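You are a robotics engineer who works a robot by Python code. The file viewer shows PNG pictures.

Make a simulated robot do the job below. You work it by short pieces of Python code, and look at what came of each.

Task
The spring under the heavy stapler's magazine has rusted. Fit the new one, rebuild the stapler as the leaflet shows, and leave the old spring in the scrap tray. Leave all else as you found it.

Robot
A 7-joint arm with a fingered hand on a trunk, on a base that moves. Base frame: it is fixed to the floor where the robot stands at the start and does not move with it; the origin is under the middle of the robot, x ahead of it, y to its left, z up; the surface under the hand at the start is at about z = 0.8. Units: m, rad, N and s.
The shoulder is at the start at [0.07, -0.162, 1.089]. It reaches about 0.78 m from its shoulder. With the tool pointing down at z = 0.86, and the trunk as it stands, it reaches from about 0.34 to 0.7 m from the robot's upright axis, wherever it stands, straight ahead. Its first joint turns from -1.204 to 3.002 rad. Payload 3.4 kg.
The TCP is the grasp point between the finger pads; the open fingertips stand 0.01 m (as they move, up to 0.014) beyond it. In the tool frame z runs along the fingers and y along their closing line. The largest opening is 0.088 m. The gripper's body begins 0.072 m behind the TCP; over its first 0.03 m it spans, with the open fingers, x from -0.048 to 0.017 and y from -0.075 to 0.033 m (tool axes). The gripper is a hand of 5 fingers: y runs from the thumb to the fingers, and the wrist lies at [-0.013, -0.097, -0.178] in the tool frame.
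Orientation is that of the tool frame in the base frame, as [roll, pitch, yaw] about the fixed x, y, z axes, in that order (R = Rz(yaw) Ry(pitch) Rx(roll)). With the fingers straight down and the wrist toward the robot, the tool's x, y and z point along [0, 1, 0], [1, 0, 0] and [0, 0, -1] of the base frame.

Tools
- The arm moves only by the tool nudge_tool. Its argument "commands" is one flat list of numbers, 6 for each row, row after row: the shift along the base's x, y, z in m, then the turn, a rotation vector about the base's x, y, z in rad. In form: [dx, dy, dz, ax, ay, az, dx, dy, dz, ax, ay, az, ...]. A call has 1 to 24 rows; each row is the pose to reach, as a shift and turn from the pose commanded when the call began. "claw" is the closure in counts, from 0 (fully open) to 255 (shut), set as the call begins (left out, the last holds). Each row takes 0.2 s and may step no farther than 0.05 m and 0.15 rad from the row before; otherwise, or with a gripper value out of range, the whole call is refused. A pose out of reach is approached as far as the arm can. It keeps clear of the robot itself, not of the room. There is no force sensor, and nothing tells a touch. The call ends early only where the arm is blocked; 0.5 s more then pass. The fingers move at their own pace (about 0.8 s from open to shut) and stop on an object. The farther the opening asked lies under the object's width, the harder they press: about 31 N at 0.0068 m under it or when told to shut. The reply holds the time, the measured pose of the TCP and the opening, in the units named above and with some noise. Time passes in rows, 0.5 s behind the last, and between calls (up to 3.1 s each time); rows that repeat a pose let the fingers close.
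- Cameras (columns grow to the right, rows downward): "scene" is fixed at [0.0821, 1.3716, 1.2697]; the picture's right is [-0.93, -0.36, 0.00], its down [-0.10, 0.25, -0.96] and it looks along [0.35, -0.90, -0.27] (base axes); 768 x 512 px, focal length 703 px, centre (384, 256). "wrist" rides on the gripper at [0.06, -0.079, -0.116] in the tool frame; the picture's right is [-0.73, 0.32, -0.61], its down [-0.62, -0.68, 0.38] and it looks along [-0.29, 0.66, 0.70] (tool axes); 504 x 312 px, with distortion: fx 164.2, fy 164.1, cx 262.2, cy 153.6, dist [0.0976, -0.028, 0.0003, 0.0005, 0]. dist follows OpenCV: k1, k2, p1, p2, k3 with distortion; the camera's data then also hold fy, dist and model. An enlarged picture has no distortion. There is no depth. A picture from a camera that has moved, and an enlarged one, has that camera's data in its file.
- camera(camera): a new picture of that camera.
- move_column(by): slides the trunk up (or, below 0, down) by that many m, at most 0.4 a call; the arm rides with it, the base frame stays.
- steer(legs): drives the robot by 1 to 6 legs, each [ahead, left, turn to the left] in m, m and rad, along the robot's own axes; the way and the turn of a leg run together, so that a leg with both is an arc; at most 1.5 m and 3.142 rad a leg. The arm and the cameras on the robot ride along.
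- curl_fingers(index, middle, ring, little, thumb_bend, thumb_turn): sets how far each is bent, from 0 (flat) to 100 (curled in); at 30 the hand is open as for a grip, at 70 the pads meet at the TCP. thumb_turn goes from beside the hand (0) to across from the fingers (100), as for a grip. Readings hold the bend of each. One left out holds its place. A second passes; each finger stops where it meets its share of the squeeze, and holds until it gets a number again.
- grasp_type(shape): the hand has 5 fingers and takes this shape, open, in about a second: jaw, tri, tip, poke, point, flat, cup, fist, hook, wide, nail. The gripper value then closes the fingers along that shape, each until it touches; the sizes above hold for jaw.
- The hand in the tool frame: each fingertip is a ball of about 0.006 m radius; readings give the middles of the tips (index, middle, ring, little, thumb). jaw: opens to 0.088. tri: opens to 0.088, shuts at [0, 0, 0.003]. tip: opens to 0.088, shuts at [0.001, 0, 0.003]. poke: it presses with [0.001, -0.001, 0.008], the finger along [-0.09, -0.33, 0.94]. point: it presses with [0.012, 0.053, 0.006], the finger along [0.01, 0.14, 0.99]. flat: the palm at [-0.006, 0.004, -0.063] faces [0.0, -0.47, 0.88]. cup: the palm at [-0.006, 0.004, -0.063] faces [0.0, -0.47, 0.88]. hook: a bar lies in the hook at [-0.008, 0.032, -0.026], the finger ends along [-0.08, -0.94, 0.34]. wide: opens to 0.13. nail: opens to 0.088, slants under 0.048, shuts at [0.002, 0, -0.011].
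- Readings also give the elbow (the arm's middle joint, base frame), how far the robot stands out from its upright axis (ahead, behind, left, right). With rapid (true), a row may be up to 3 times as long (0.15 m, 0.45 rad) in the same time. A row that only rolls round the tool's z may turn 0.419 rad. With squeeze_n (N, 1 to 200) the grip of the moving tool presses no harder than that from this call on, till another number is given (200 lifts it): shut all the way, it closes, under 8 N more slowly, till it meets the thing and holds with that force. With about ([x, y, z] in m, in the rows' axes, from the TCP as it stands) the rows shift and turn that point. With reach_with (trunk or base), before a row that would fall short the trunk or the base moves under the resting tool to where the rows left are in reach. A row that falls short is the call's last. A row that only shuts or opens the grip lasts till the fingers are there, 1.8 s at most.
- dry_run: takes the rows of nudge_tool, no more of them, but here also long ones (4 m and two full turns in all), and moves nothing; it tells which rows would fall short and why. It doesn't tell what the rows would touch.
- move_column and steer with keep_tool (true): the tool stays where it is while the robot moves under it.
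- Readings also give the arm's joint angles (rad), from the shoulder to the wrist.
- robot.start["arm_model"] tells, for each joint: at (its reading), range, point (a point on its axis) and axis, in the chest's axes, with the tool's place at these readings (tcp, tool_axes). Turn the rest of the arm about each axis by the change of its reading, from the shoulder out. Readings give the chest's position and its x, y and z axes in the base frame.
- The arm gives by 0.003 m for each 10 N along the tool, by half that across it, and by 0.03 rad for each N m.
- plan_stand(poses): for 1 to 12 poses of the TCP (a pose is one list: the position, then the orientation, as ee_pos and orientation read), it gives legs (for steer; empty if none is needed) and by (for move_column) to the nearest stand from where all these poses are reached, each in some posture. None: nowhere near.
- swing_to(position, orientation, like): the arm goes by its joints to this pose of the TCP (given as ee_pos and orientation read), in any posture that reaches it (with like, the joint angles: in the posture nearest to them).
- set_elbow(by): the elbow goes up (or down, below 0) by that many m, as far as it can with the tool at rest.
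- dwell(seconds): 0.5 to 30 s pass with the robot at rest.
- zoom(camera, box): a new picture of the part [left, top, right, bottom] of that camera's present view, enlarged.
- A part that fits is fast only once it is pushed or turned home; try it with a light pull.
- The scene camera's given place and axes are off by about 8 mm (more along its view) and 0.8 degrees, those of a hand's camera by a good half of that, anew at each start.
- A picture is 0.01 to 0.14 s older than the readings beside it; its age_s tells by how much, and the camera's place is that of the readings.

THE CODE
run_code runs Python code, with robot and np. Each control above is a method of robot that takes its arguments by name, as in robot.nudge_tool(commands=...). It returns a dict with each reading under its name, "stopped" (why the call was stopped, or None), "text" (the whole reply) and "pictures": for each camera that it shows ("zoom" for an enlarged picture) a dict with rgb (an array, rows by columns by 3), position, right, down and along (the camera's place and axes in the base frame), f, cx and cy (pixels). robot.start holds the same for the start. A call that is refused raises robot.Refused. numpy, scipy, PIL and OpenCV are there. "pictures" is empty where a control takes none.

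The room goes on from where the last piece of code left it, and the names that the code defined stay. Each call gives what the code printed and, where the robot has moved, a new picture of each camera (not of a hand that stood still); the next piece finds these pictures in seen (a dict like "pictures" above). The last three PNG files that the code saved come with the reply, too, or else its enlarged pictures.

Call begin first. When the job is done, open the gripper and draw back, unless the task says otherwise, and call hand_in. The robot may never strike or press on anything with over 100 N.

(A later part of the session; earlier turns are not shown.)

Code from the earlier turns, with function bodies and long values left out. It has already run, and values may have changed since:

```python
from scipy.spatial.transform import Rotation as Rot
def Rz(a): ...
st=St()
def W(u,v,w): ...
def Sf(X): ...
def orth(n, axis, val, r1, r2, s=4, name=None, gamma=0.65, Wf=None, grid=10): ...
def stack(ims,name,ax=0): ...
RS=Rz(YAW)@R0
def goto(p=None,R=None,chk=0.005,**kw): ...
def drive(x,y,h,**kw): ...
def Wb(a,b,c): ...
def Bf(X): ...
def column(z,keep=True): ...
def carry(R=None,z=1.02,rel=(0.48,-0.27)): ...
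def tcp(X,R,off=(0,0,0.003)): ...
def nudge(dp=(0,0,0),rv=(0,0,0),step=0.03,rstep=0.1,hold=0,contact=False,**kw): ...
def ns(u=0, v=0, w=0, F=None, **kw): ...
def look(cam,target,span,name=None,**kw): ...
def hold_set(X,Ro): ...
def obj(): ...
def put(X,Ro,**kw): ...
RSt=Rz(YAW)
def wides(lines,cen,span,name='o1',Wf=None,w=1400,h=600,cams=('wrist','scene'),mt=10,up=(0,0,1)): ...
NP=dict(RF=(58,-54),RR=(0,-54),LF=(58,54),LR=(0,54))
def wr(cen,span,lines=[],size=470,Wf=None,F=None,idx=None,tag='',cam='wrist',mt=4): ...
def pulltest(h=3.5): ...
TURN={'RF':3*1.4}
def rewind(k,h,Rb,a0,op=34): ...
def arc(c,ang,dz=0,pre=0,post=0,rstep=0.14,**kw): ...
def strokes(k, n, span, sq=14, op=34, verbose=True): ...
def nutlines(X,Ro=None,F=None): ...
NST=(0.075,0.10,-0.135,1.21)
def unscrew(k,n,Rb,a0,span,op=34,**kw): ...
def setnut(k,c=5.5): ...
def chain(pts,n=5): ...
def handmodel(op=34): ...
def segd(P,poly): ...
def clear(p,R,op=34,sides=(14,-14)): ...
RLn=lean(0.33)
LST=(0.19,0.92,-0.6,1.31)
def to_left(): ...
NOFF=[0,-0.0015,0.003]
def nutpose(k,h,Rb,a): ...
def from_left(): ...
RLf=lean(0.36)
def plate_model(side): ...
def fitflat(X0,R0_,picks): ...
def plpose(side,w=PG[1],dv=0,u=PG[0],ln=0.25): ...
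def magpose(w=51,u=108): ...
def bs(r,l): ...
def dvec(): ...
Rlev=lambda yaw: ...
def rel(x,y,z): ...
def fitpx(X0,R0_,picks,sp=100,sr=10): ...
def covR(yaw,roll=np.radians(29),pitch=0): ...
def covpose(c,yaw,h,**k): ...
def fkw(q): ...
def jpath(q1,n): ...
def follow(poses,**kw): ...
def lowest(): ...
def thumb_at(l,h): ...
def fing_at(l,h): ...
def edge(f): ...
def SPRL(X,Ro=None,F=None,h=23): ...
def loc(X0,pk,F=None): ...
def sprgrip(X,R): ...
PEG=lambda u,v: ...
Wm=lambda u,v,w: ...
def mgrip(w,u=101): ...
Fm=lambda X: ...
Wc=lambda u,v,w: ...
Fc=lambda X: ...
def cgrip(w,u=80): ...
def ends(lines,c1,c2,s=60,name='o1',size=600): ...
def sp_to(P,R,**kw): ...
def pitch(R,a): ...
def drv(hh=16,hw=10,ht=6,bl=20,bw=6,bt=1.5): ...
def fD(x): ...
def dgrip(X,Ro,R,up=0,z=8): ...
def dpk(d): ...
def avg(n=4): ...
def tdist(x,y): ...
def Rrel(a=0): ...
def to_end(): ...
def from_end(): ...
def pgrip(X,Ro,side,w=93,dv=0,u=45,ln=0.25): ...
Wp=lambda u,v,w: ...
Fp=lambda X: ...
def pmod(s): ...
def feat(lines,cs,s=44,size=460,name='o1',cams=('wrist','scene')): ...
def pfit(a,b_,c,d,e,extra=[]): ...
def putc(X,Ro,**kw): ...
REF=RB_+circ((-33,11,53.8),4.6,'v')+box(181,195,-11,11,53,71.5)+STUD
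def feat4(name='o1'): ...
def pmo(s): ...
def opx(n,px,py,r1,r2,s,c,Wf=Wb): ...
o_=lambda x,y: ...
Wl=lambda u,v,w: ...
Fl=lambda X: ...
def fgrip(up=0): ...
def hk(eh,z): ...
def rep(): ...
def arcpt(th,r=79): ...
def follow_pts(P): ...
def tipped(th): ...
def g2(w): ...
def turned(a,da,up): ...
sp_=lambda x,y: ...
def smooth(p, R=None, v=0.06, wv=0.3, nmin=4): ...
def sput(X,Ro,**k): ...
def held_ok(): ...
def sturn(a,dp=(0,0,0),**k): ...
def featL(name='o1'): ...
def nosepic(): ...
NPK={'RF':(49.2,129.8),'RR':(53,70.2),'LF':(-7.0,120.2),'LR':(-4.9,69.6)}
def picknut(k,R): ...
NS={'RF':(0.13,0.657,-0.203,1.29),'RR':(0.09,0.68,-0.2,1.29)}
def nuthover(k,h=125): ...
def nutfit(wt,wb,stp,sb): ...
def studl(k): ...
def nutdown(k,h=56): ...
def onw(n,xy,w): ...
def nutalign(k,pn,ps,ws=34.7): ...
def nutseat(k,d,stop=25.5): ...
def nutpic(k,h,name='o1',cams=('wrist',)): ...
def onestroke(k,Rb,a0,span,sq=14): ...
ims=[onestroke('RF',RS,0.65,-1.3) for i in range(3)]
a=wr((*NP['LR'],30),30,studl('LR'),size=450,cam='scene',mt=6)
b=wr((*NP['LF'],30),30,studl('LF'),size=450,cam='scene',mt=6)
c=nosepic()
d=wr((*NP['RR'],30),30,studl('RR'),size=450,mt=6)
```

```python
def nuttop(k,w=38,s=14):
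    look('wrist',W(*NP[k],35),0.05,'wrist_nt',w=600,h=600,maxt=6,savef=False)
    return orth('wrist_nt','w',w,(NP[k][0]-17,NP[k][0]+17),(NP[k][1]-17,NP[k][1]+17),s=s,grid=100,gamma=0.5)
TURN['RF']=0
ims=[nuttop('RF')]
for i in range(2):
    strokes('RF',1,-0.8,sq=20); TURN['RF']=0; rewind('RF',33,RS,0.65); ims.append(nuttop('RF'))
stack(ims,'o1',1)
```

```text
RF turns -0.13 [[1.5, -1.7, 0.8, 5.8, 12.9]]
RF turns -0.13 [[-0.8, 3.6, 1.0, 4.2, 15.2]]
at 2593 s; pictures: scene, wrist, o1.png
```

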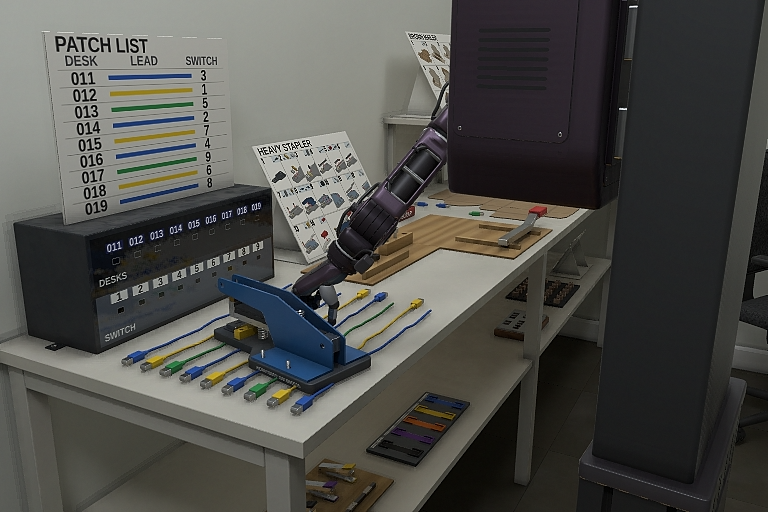

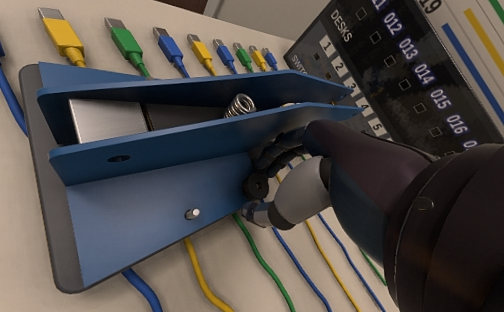

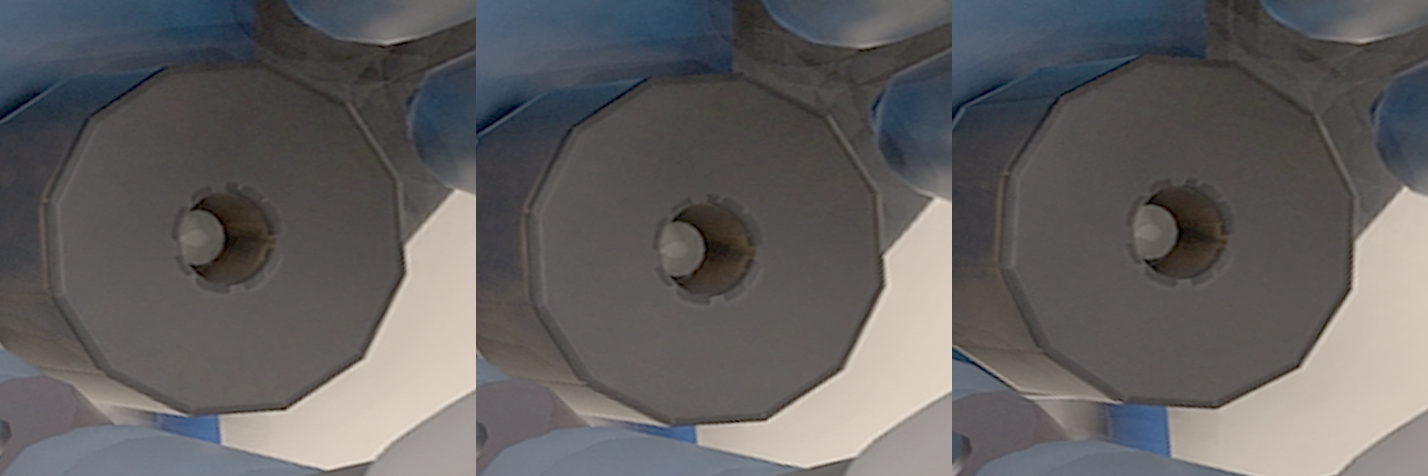

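```python
ims=[ims[-1]]
for i in range(2):
    strokes('RF',1,-0.35,sq=20); TURN['RF']=0; rewind('RF',33,RS,0.65); ims.append(nuttop('RF'))
stack(ims,'o1',1)
```

```text
RF turns -0.06 [[0.2, 1.3, -0.5, 2.5, 15.7]]
RF turns -0.06 [[-1.0, 1.4, 0.1, 1.3, 14.3]]
at 2605 s; pictures: scene, wrist, o1.png
```

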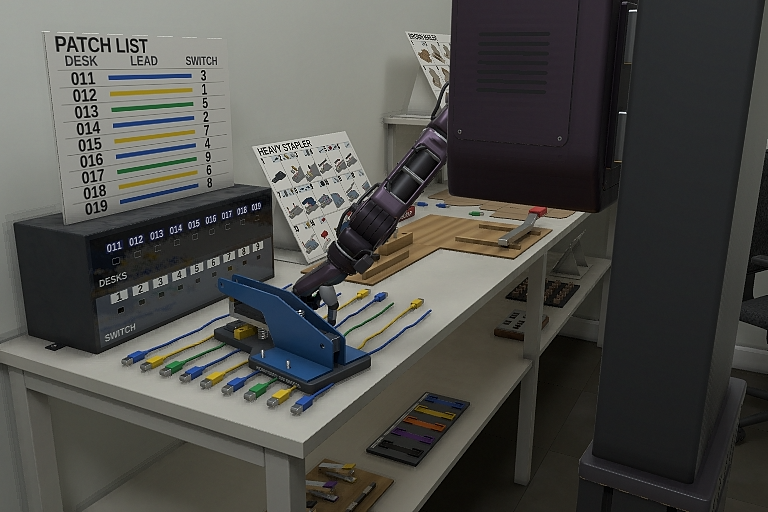

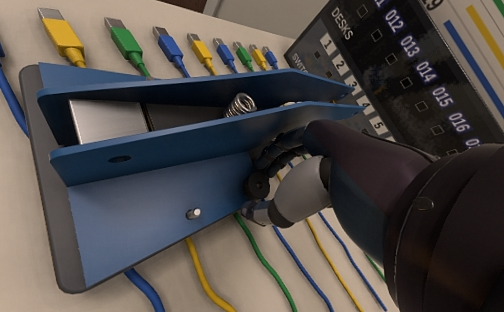

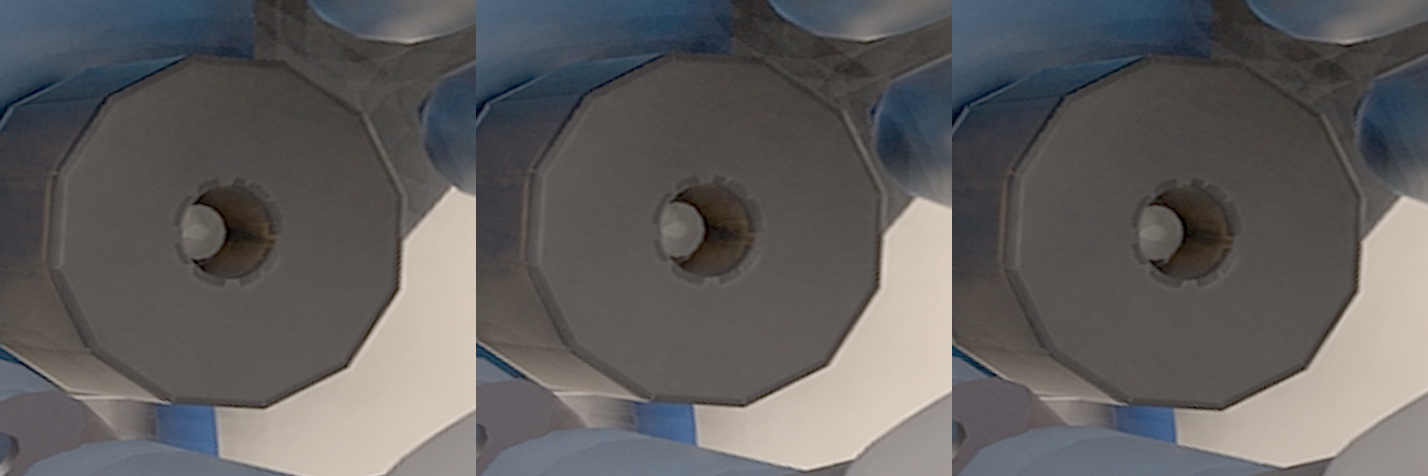

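```python
ns(0,0,110,step=0.015)
carry(z=1.0); drive(*NST[:3]); column(NST[3]); print(st.q.round(2))
Rn_=Rz(0.65)@RS
goto(tcp(Wb(*NPK['RR'],110),Rn_,NOFF),Rn_); print(st.q.round(2))
wides(sum([nutlines(Wb(*NPK[k],6),None,Bf) for k in ('RR','LF','LR')],[]),(25,90,12),200,Wf=Wb,cams=('wrist',))
```

```text
[ 1.89  1.29 -2.07  1.94  1.47 -0.73  0.18]
[ 1.52  0.52 -1.96  1.08  1.61 -0.55  0.19]
at 2616 s; pictures: scene, wrist, o1.png
```

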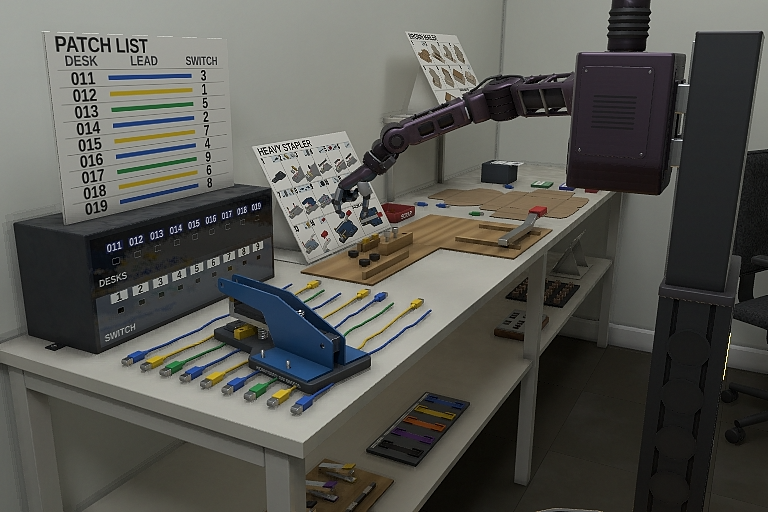

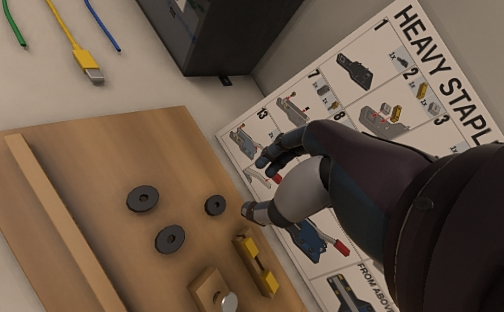

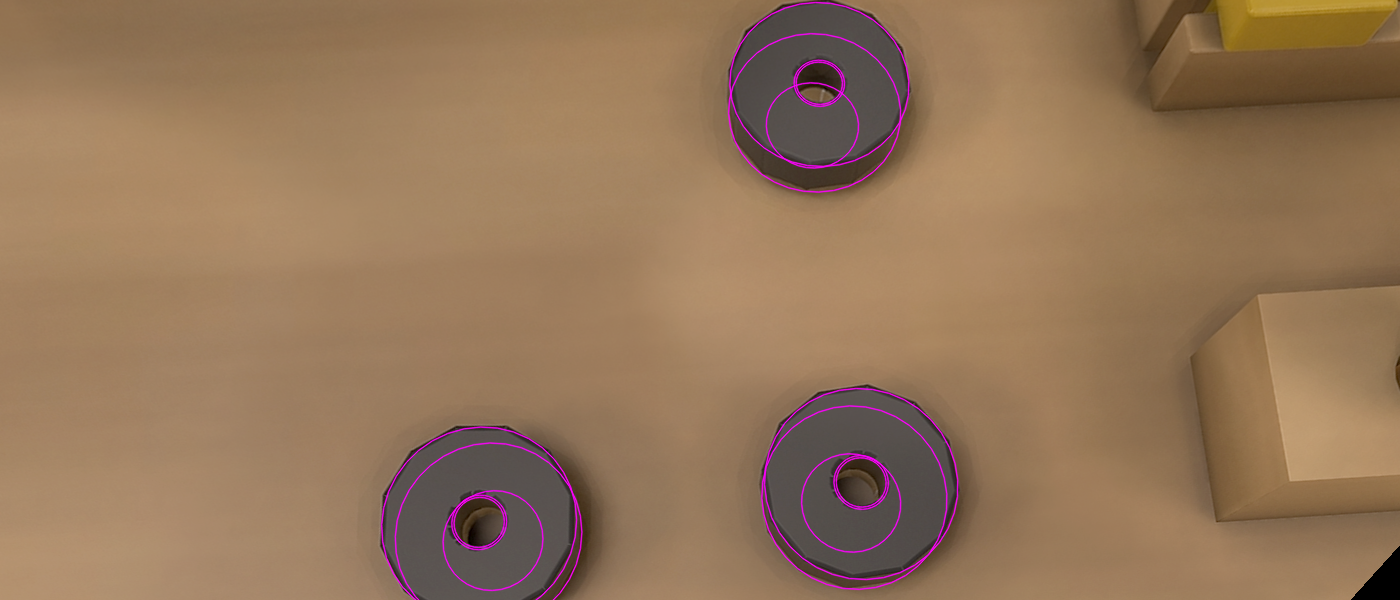

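```python
print(picknut('RR',Rn_))
```

```text
[ 1.1 -0.9 -0.2]
[[8.0, 14.6, 2.5], [-6.9, 15.1, 2.8], [-20.6, -5.5, -52.7], [-30.8, -7.1, -57.9], [0.0, -17.2, 1.9]] [62.0, 62.0, 100.0, 100.0, 60.0, 100.0]
0.0198
True
at 2625 s; pictures: scene, wrist, o1.png
```

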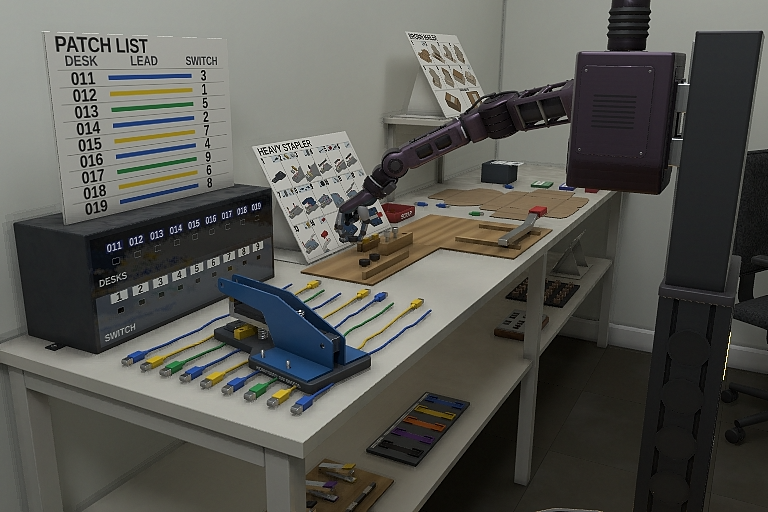

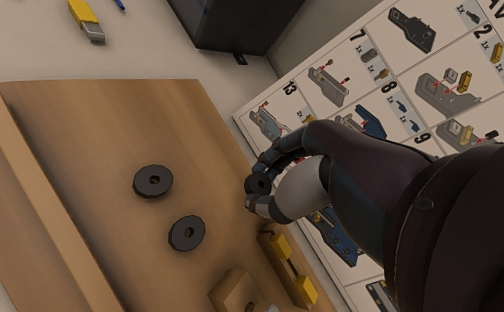

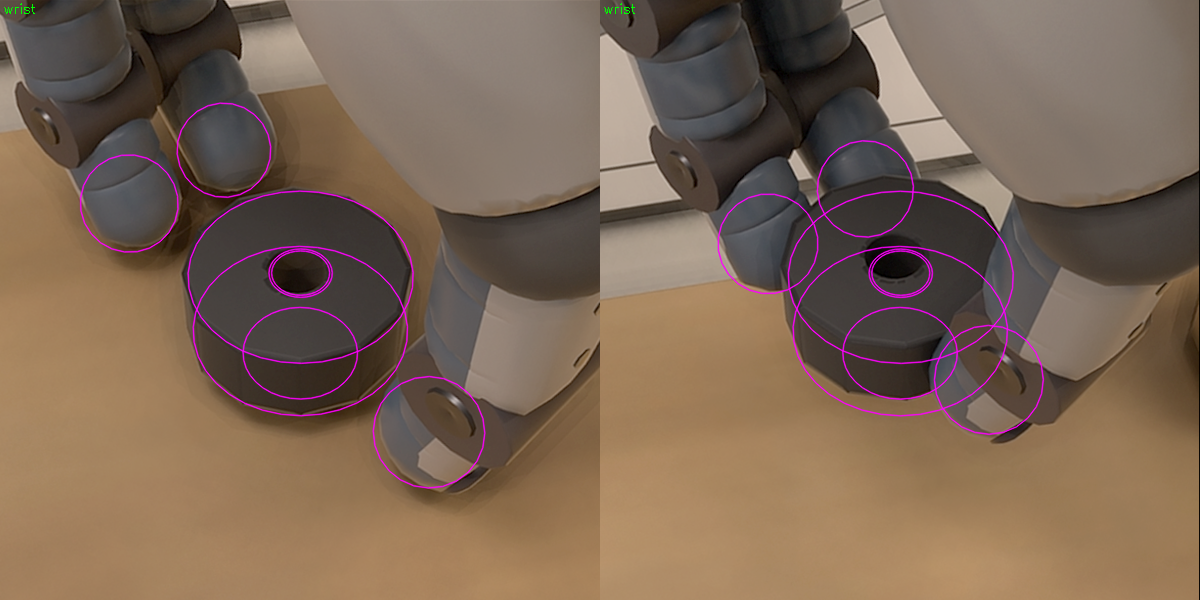

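```python
nudge((0,0,0.08)); carry(z=1.02); column(NS['RR'][3]); drive(*NS['RR'][:3]); print(st.q.round(2),st.w)
put(W(*NP['RR'],150),RSt); print(st.q.round(2)); nuthover('RR')
```

```text
[ 1.72  1.27 -2.08  1.92  1.25 -0.59  0.37] 0.0183
[ 1.45  1.07 -1.98  2.    0.75 -0.63  0.88]
at 2635 s; pictures: scene, wrist, o2.png
```

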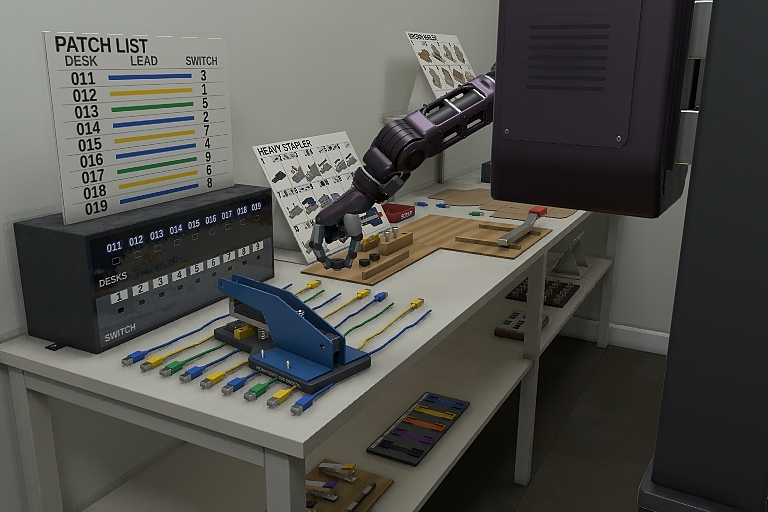

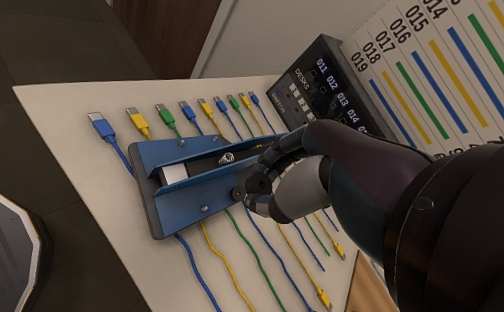

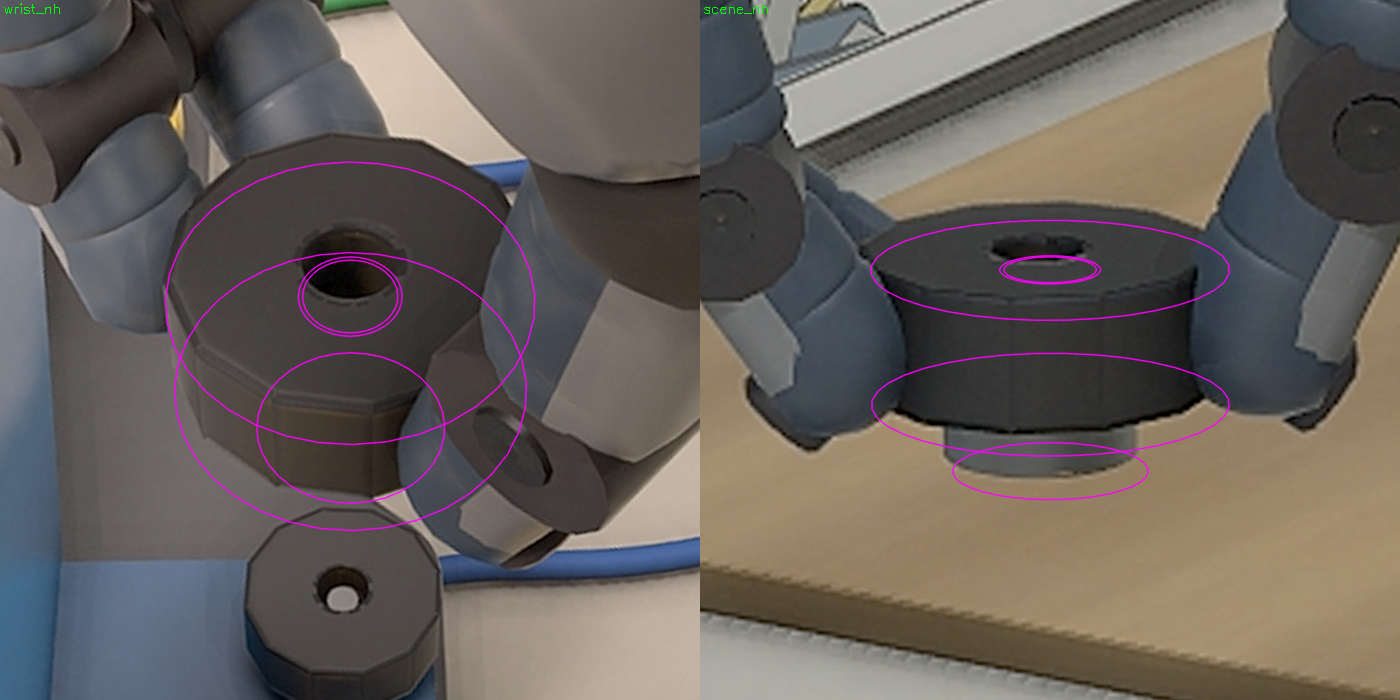

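```python
nutfit((351,265),(351,358),(339,248),(340.5,449)); nutdown('RR')
```

```text
shift [ 1.23 -0.16  1.37] rot deg [-0.02  0.57 -0.  ] res mm [ 0.04  0.18  0.07  0.05 -0.12 -0.1  -0.09 -0.06]
[-0.5 -0.8 11.6]
[ 0.2  0.1 -0.1]
at 2637 s; pictures: scene, wrist, o1.png
```

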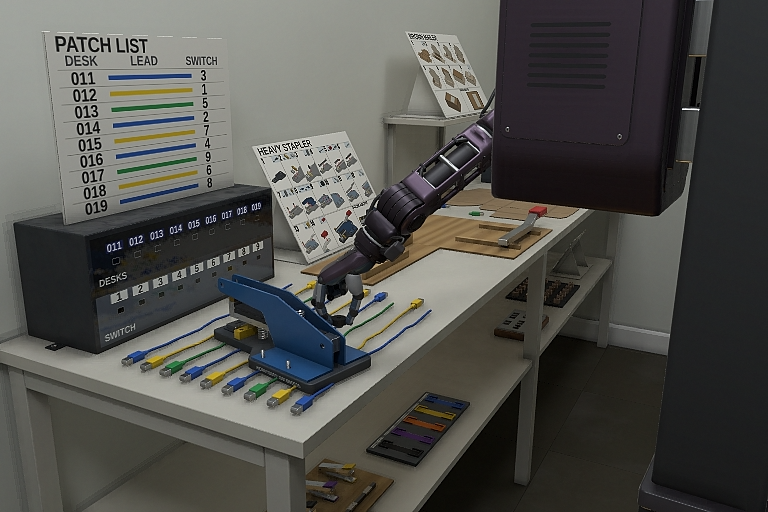

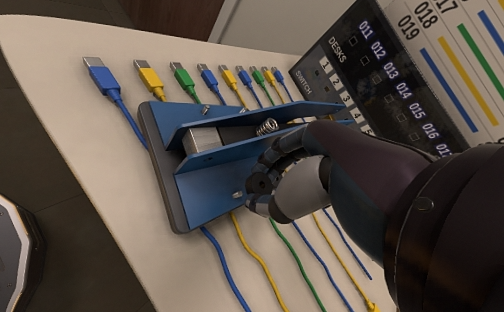

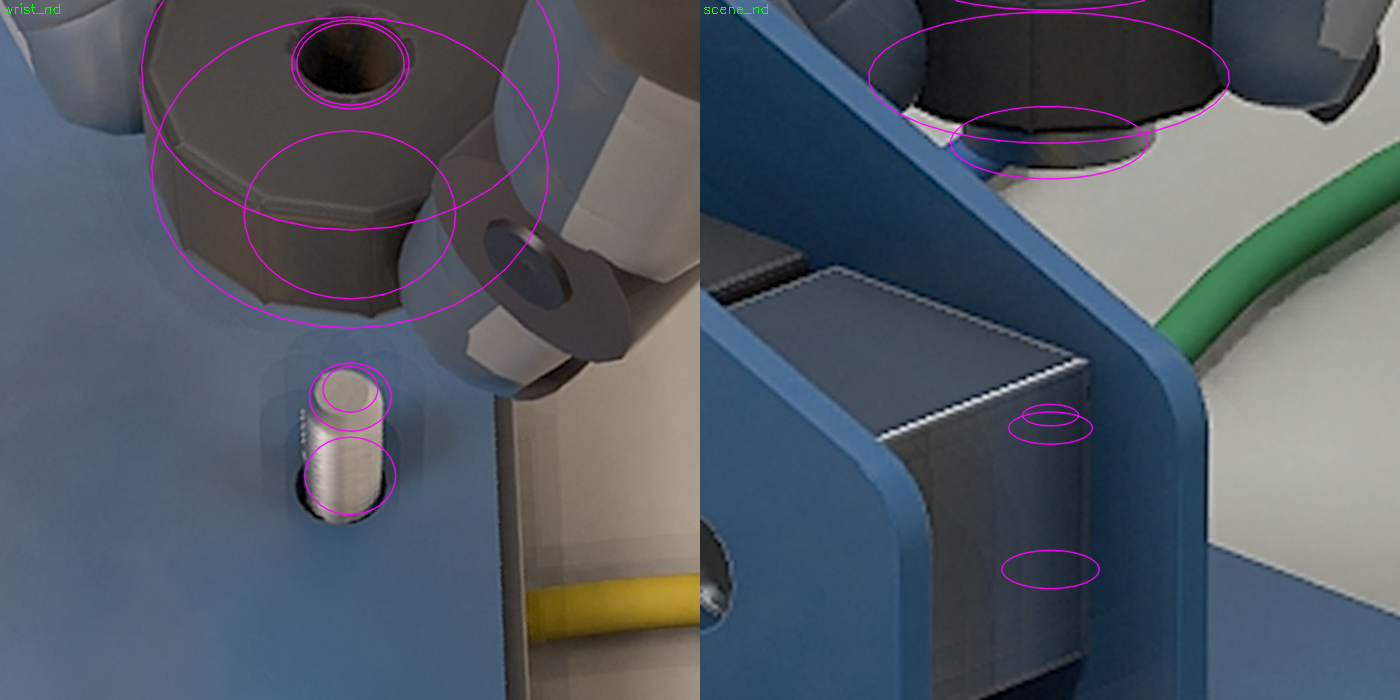

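```python
X,Ro=obj(); hold_set(X+[0,0,0.0006],Ro)
d=nutalign('RR',(350,53),(346,391)); print(d)
nutseat('RR',d)
nutpic('RR',Sf(obj()[0])[2])
```

```text
nut [  0.37 -53.97] stud [  0.   -53.71]
[-0.3648  0.2524]
[(34, [0.6, -0.7, 1.3]), (31, [0.5, 1.1, 1.2]), (28.5, [-0.3, -0.3, 1.5]), (27, [1.2, -0.3, -0.0]), (25.5, [1.0, -0.2, 1.2])]
at 2644 s; pictures: scene, wrist, o1.png
```

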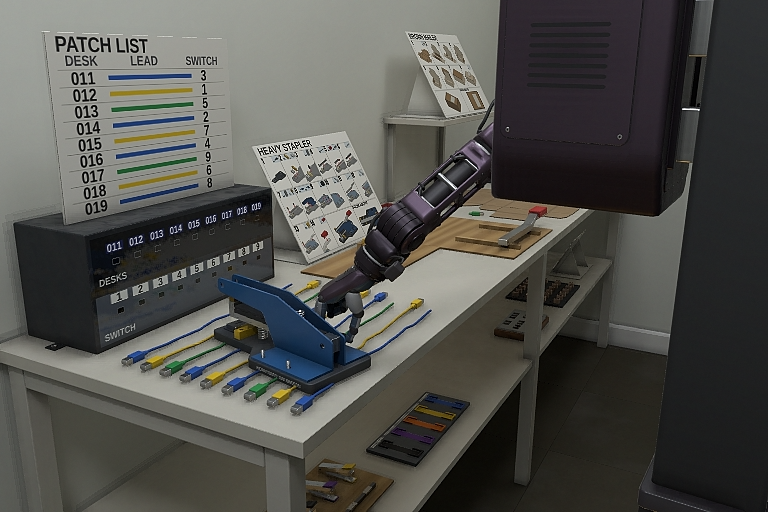

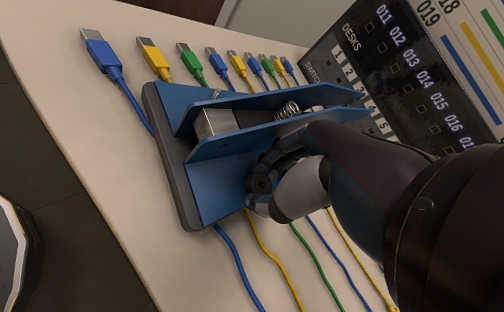

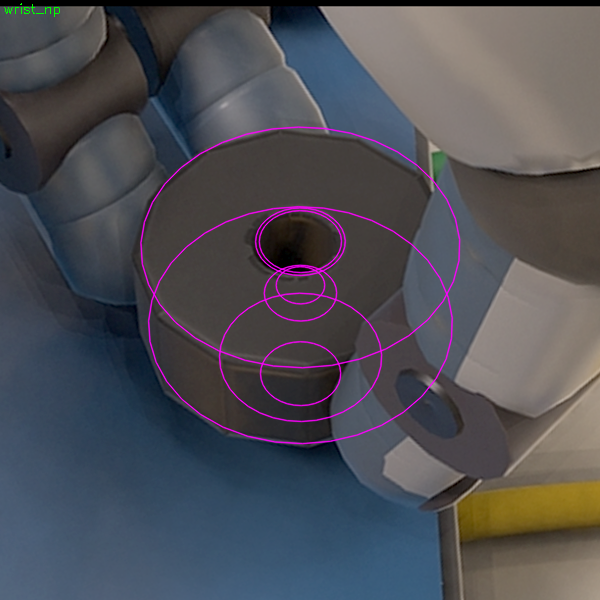

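```python
for i in range(2):
    ns(w=-0.7,hold=2,contact=True); print((st.dev@RSt*1000).round(1))
    if st.dev[2]>0.0016: break
c=W(*NP['RR'],33); arc(c,-1.43,dz=-0.0002); TURN['RR']-=1.43; print((st.dev@RSt*1000).round(1),st.devr,st.w)
print(unscrew('RR',3,RS,0.65,-1.43))
print(pulltest(3)); ns(0,0,-3,contact=True); print((st.dev@RSt*1000).round(1))
```

```text
[ 0.1 -0.6  1.6]
[ 0.7 -0.1  1.4]
[-0.4 -0.1  2.2] [ 0.0004  0.0008 -0.0005] 0.0187
RR turns 3.41 [[-1.5, -0.5, -0.3, -2.5, 17.7], [-2.2, 0.3, 0.5, 1.9, 16.0], [-2.7, -0.7, 1.0, -2.3, 17.6]]
True
-0.6986829709376696
[-0.9 -0.3  0.6]
at 2675 s; pictures: scene, wrist
```

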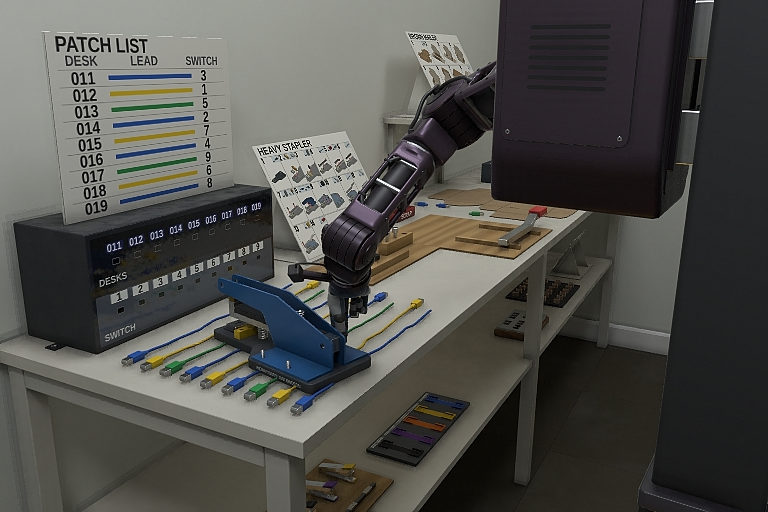

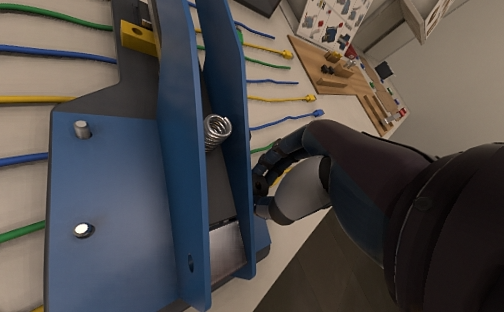

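```python
print(unscrew('RR',6,RS,0.65,-1.43))
rewind('RR',33+TURN['RR']/2/np.pi,RS,0.65)
im=nutpic('RR',23+TURN['RR']/2/np.pi,name=None)[0]; stack([im,nuttop('RR',38+TURN['RR']/2/np.pi)],'o1',1)
```

```text
RR turns 2.05 [[-0.9, -0.6, -0.9, -1.3, 18.0], [-1.6, -1.2, 0.1, -2.0, 18.0], [-1.0, 0.1, -0.8, -0.7, 15.7], [-1.1, -1.2, 0.1, 3.9, 16.3], [-0.8, -0.2, 0.3, -2.6, 17.8], [-2.2, 0.2, 0.4, -2.9, 17.1]]
True
at 2729 s; pictures: scene, wrist, o1.png
```

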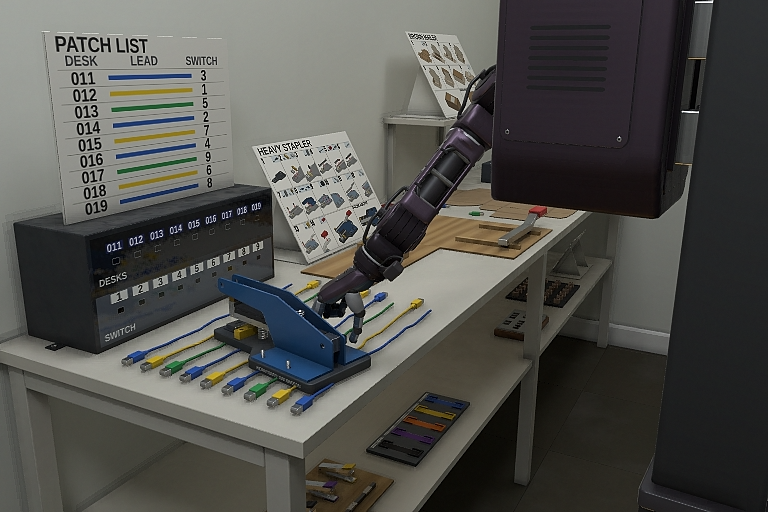

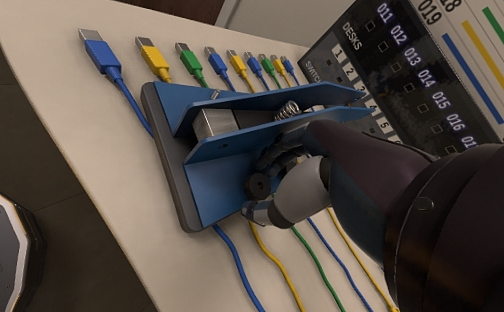

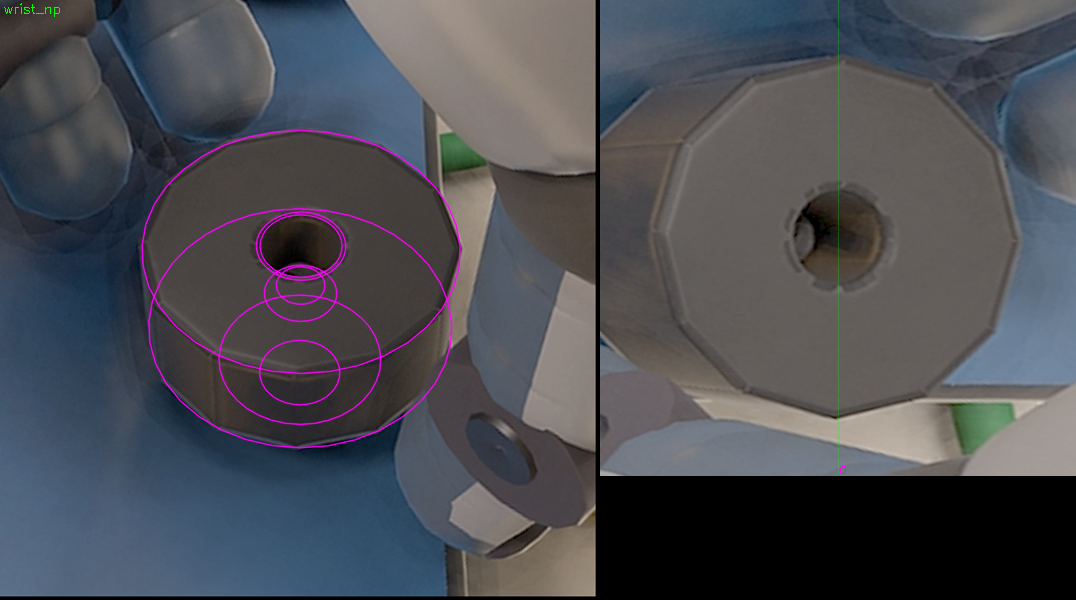

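```python
print(strokes('RR',8,-1.43))
rewind('RR',33+max(0,TURN['RR'])/2/np.pi,RS,0.65)
ims=[nuttop('RR')]
strokes('RR',1,-0.35,sq=14); rewind('RR',33,RS,0.65); ims.append(nuttop('RR')); stack(ims,'o1',1)
```

```text
RR turns 0.23 [[-1.0, -0.1, -1.2, -3.1, 17.7], [-2.0, -0.4, -0.4, -3.8, 15.4], [-0.5, -0.3, -0.8, -1.5, 17.6], [-0.4, -0.9, -0.8, -2.5, 15.9], [-0.8, -0.9, -0.5, -7.4, 15.5], [-1.5, 0.1, -0.4, -4.5, 16.0], [-1.2, 0.5, -0.6, -4.5, 17.1], [-1.2, 0.4, -0.8, -2.0, 18.9]]
True
RR turns 0.17 [[-0.4, 0.2, 0.5, 3.3, 15.4]]
at 2800 s; pictures: scene, wrist, o1.png
```

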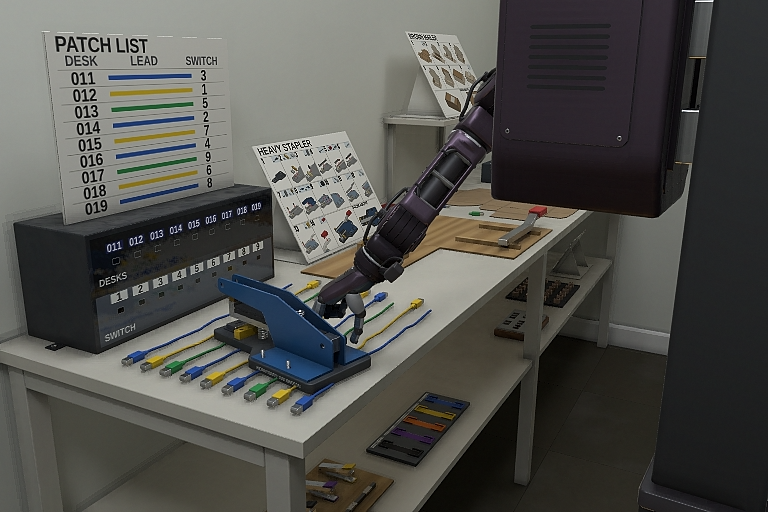

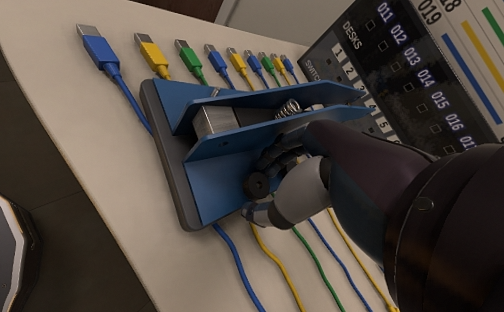

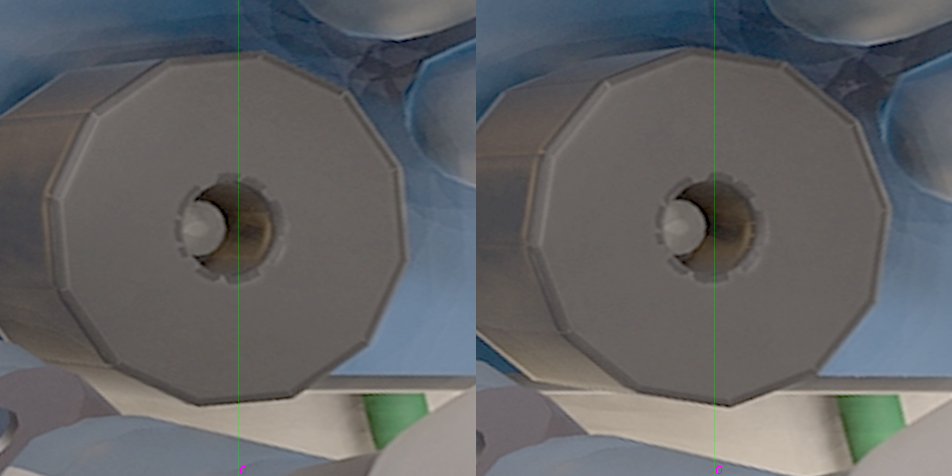

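```python
def finish(k,Rb,a0,n,span=-0.9,sq=14,tsq=20):
    if n: strokes(k,n,span,sq=sq)
    rewind(k,33,Rb,a0); ims=[nuttop(k)]
    for i in range(2):
        strokes(k,1,-0.35,sq=tsq); rewind(k,33,Rb,a0); ims.append(nuttop(k))
    stack(ims,'o1',1)
finish('RR',RS,0.65,2)
```

```text
RR turns -0.11 [[-0.8, 0.0, 0.6, 3.8, 17.5], [-0.4, 0.8, -0.3, -2.6, 16.3]]
RR turns -0.17 [[-1.6, -0.4, -1.5, 3.4, 14.7]]
RR turns -0.23 [[-0.8, 0.1, 0.4, 3.8, 14.1]]
at 2826 s; pictures: scene, wrist, o1.png
```

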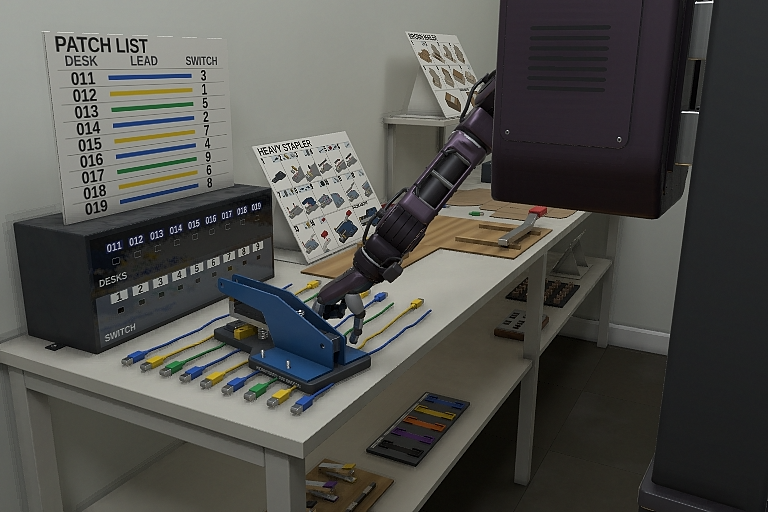

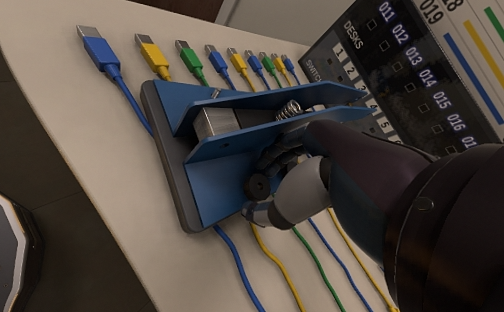

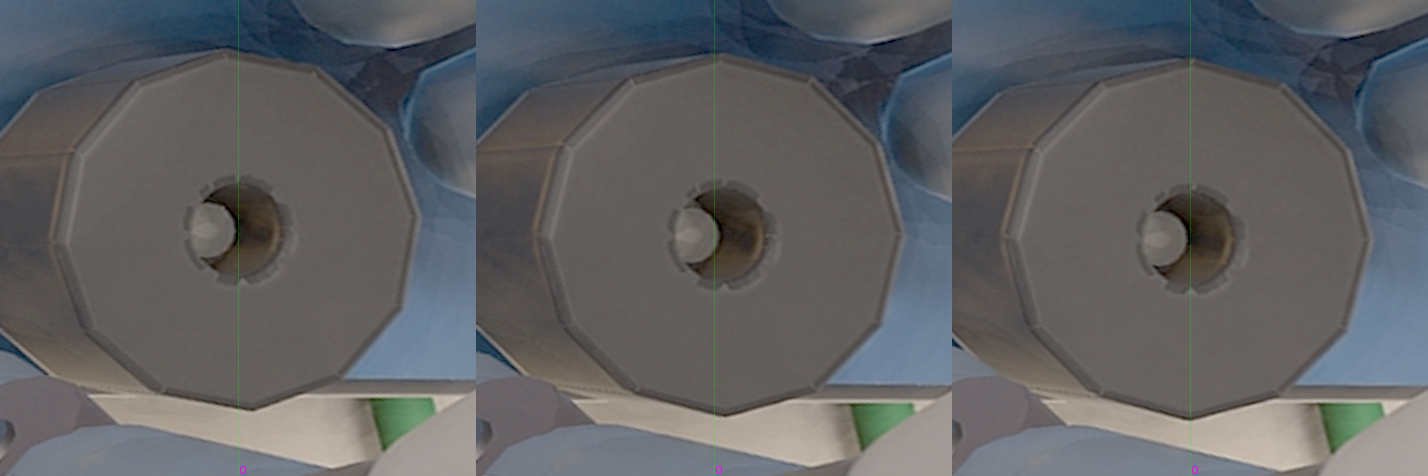

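```python
TURN['RR']=0; a=nuttop('RR'); strokes('RR',1,-0.7,sq=20); rewind('RR',33,RS,0.65); b=nuttop('RR'); strokes('RR',1,-0.35,sq=20); rewind('RR',33,RS,0.65); c=nuttop('RR'); stack([a,b,c],'o2',1)
ns(0,0,110,step=0.015)
carry(z=1.0); drive(*NST[:3]); column(NST[3]); print(st.q.round(2))
print(np.round(Rot.from_matrix(RLn@RS.T).as_rotvec()@RSt,3),np.round(Rot.from_matrix(RLf@RS.T).as_rotvec()@RSt,3))
```

```text
RR turns -0.11 [[-0.4, 1.2, 0.6, 3.5, 13.3]]
RR turns -0.17 [[-0.6, -0.4, 0.1, 2.4, 15.2]]
[ 1.89  1.3  -2.07  1.94  1.46 -0.73  0.19]
[-0.33 -0.    0.  ] [-0.36  0.   -0.  ]
at 2848 s; pictures: scene, wrist, o2.png
```

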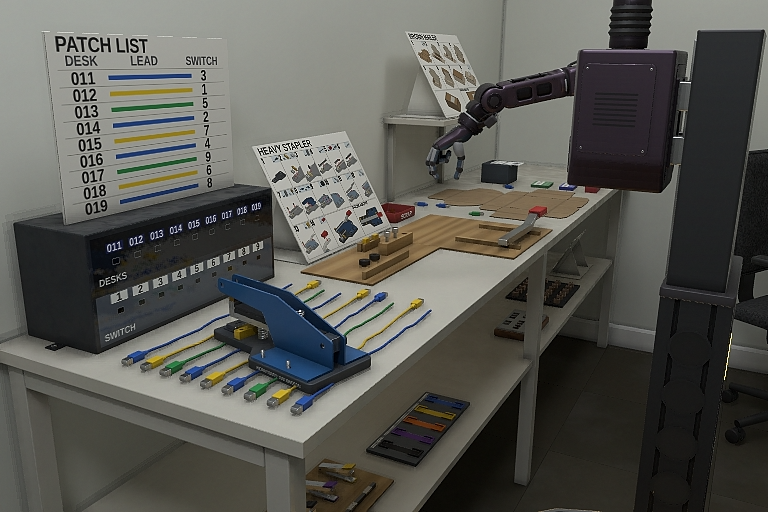

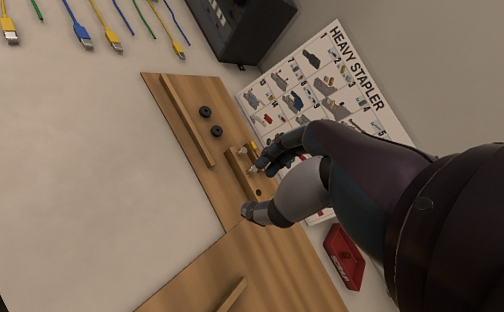

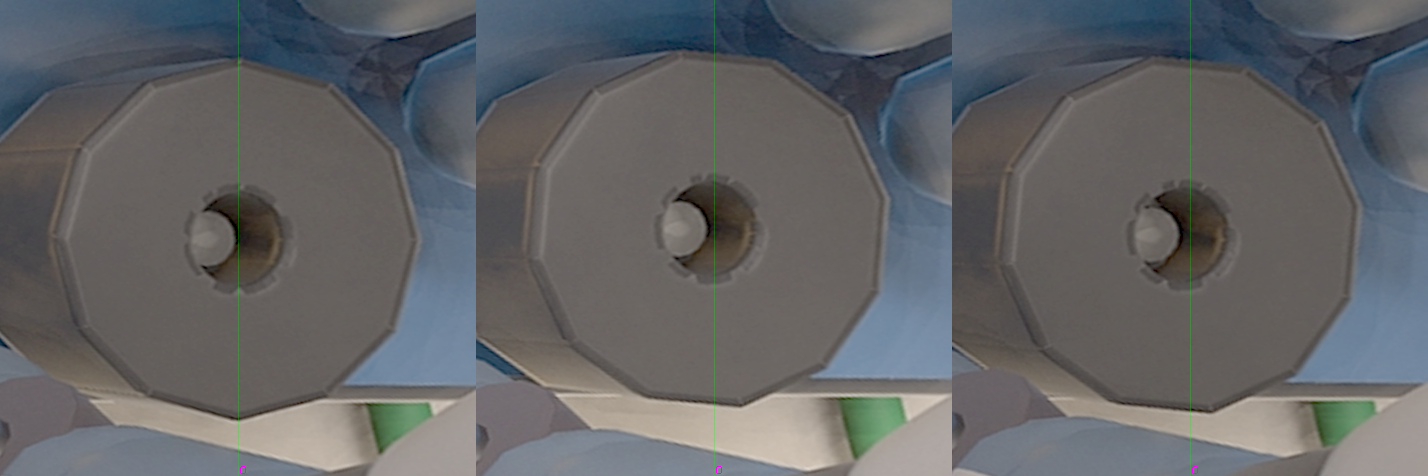

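```python
Rn_=Rz(0.75)@RLf
goto(tcp(Wb(*NPK['LF'],110),Rn_,NOFF),Rn_); print(st.q.round(2))
print(picknut('LF',Rn_))
```

```text
[ 1.58  0.51 -2.03  1.59  0.74 -0.85  0.91]
[-0.3 -0.8  0.4]
[[8.9, 14.2, 2.6], [-7.4, 15.1, 2.2], [-21.2, -6.0, -51.8], [-31.3, -6.1, -57.3], [-0.7, -15.0, 2.0]] [62.0, 62.0, 100.0, 100.0, 61.0, 100.0]
0.0179
True
at 2860 s; pictures: scene, wrist, o1.png
```

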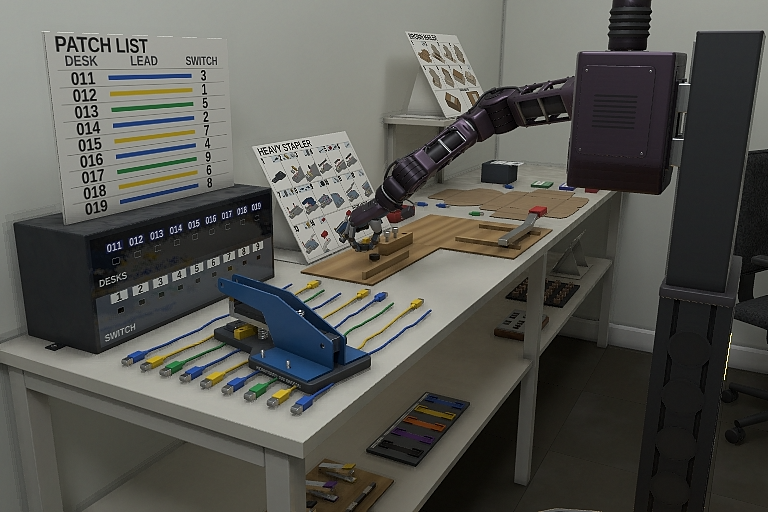

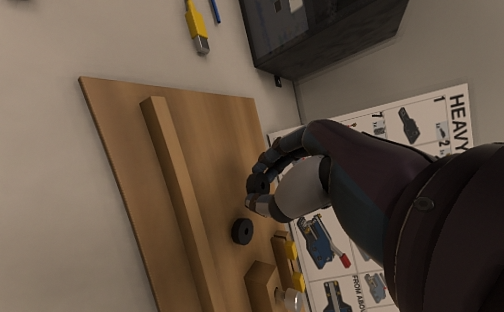

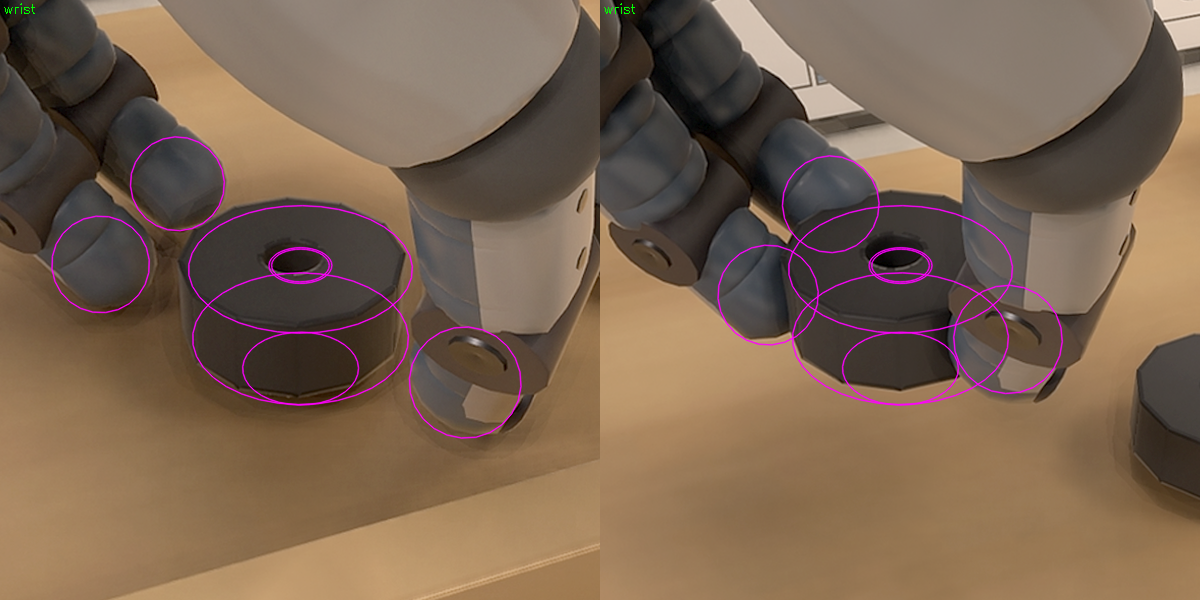

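```python
nudge((0,0,0.08)); carry(z=1.02); column(LST[3]); drive(0.08,0.80,-0.135); drive(*LST[:3]); print(st.q.round(2),st.w,Sf(st.p).round(0))
put(W(*NP['LF'],150),RSt); print(st.q.round(2)); nuthover('LF')
```

```text
[ 1.7   1.2  -2.18  2.08  0.57 -0.75  0.75] 0.0185 [-75. -67. 220.]
[ 1.61  0.61 -2.26  1.56  0.77 -0.31  0.54]
at 2874 s; pictures: scene, wrist, o2.png
```

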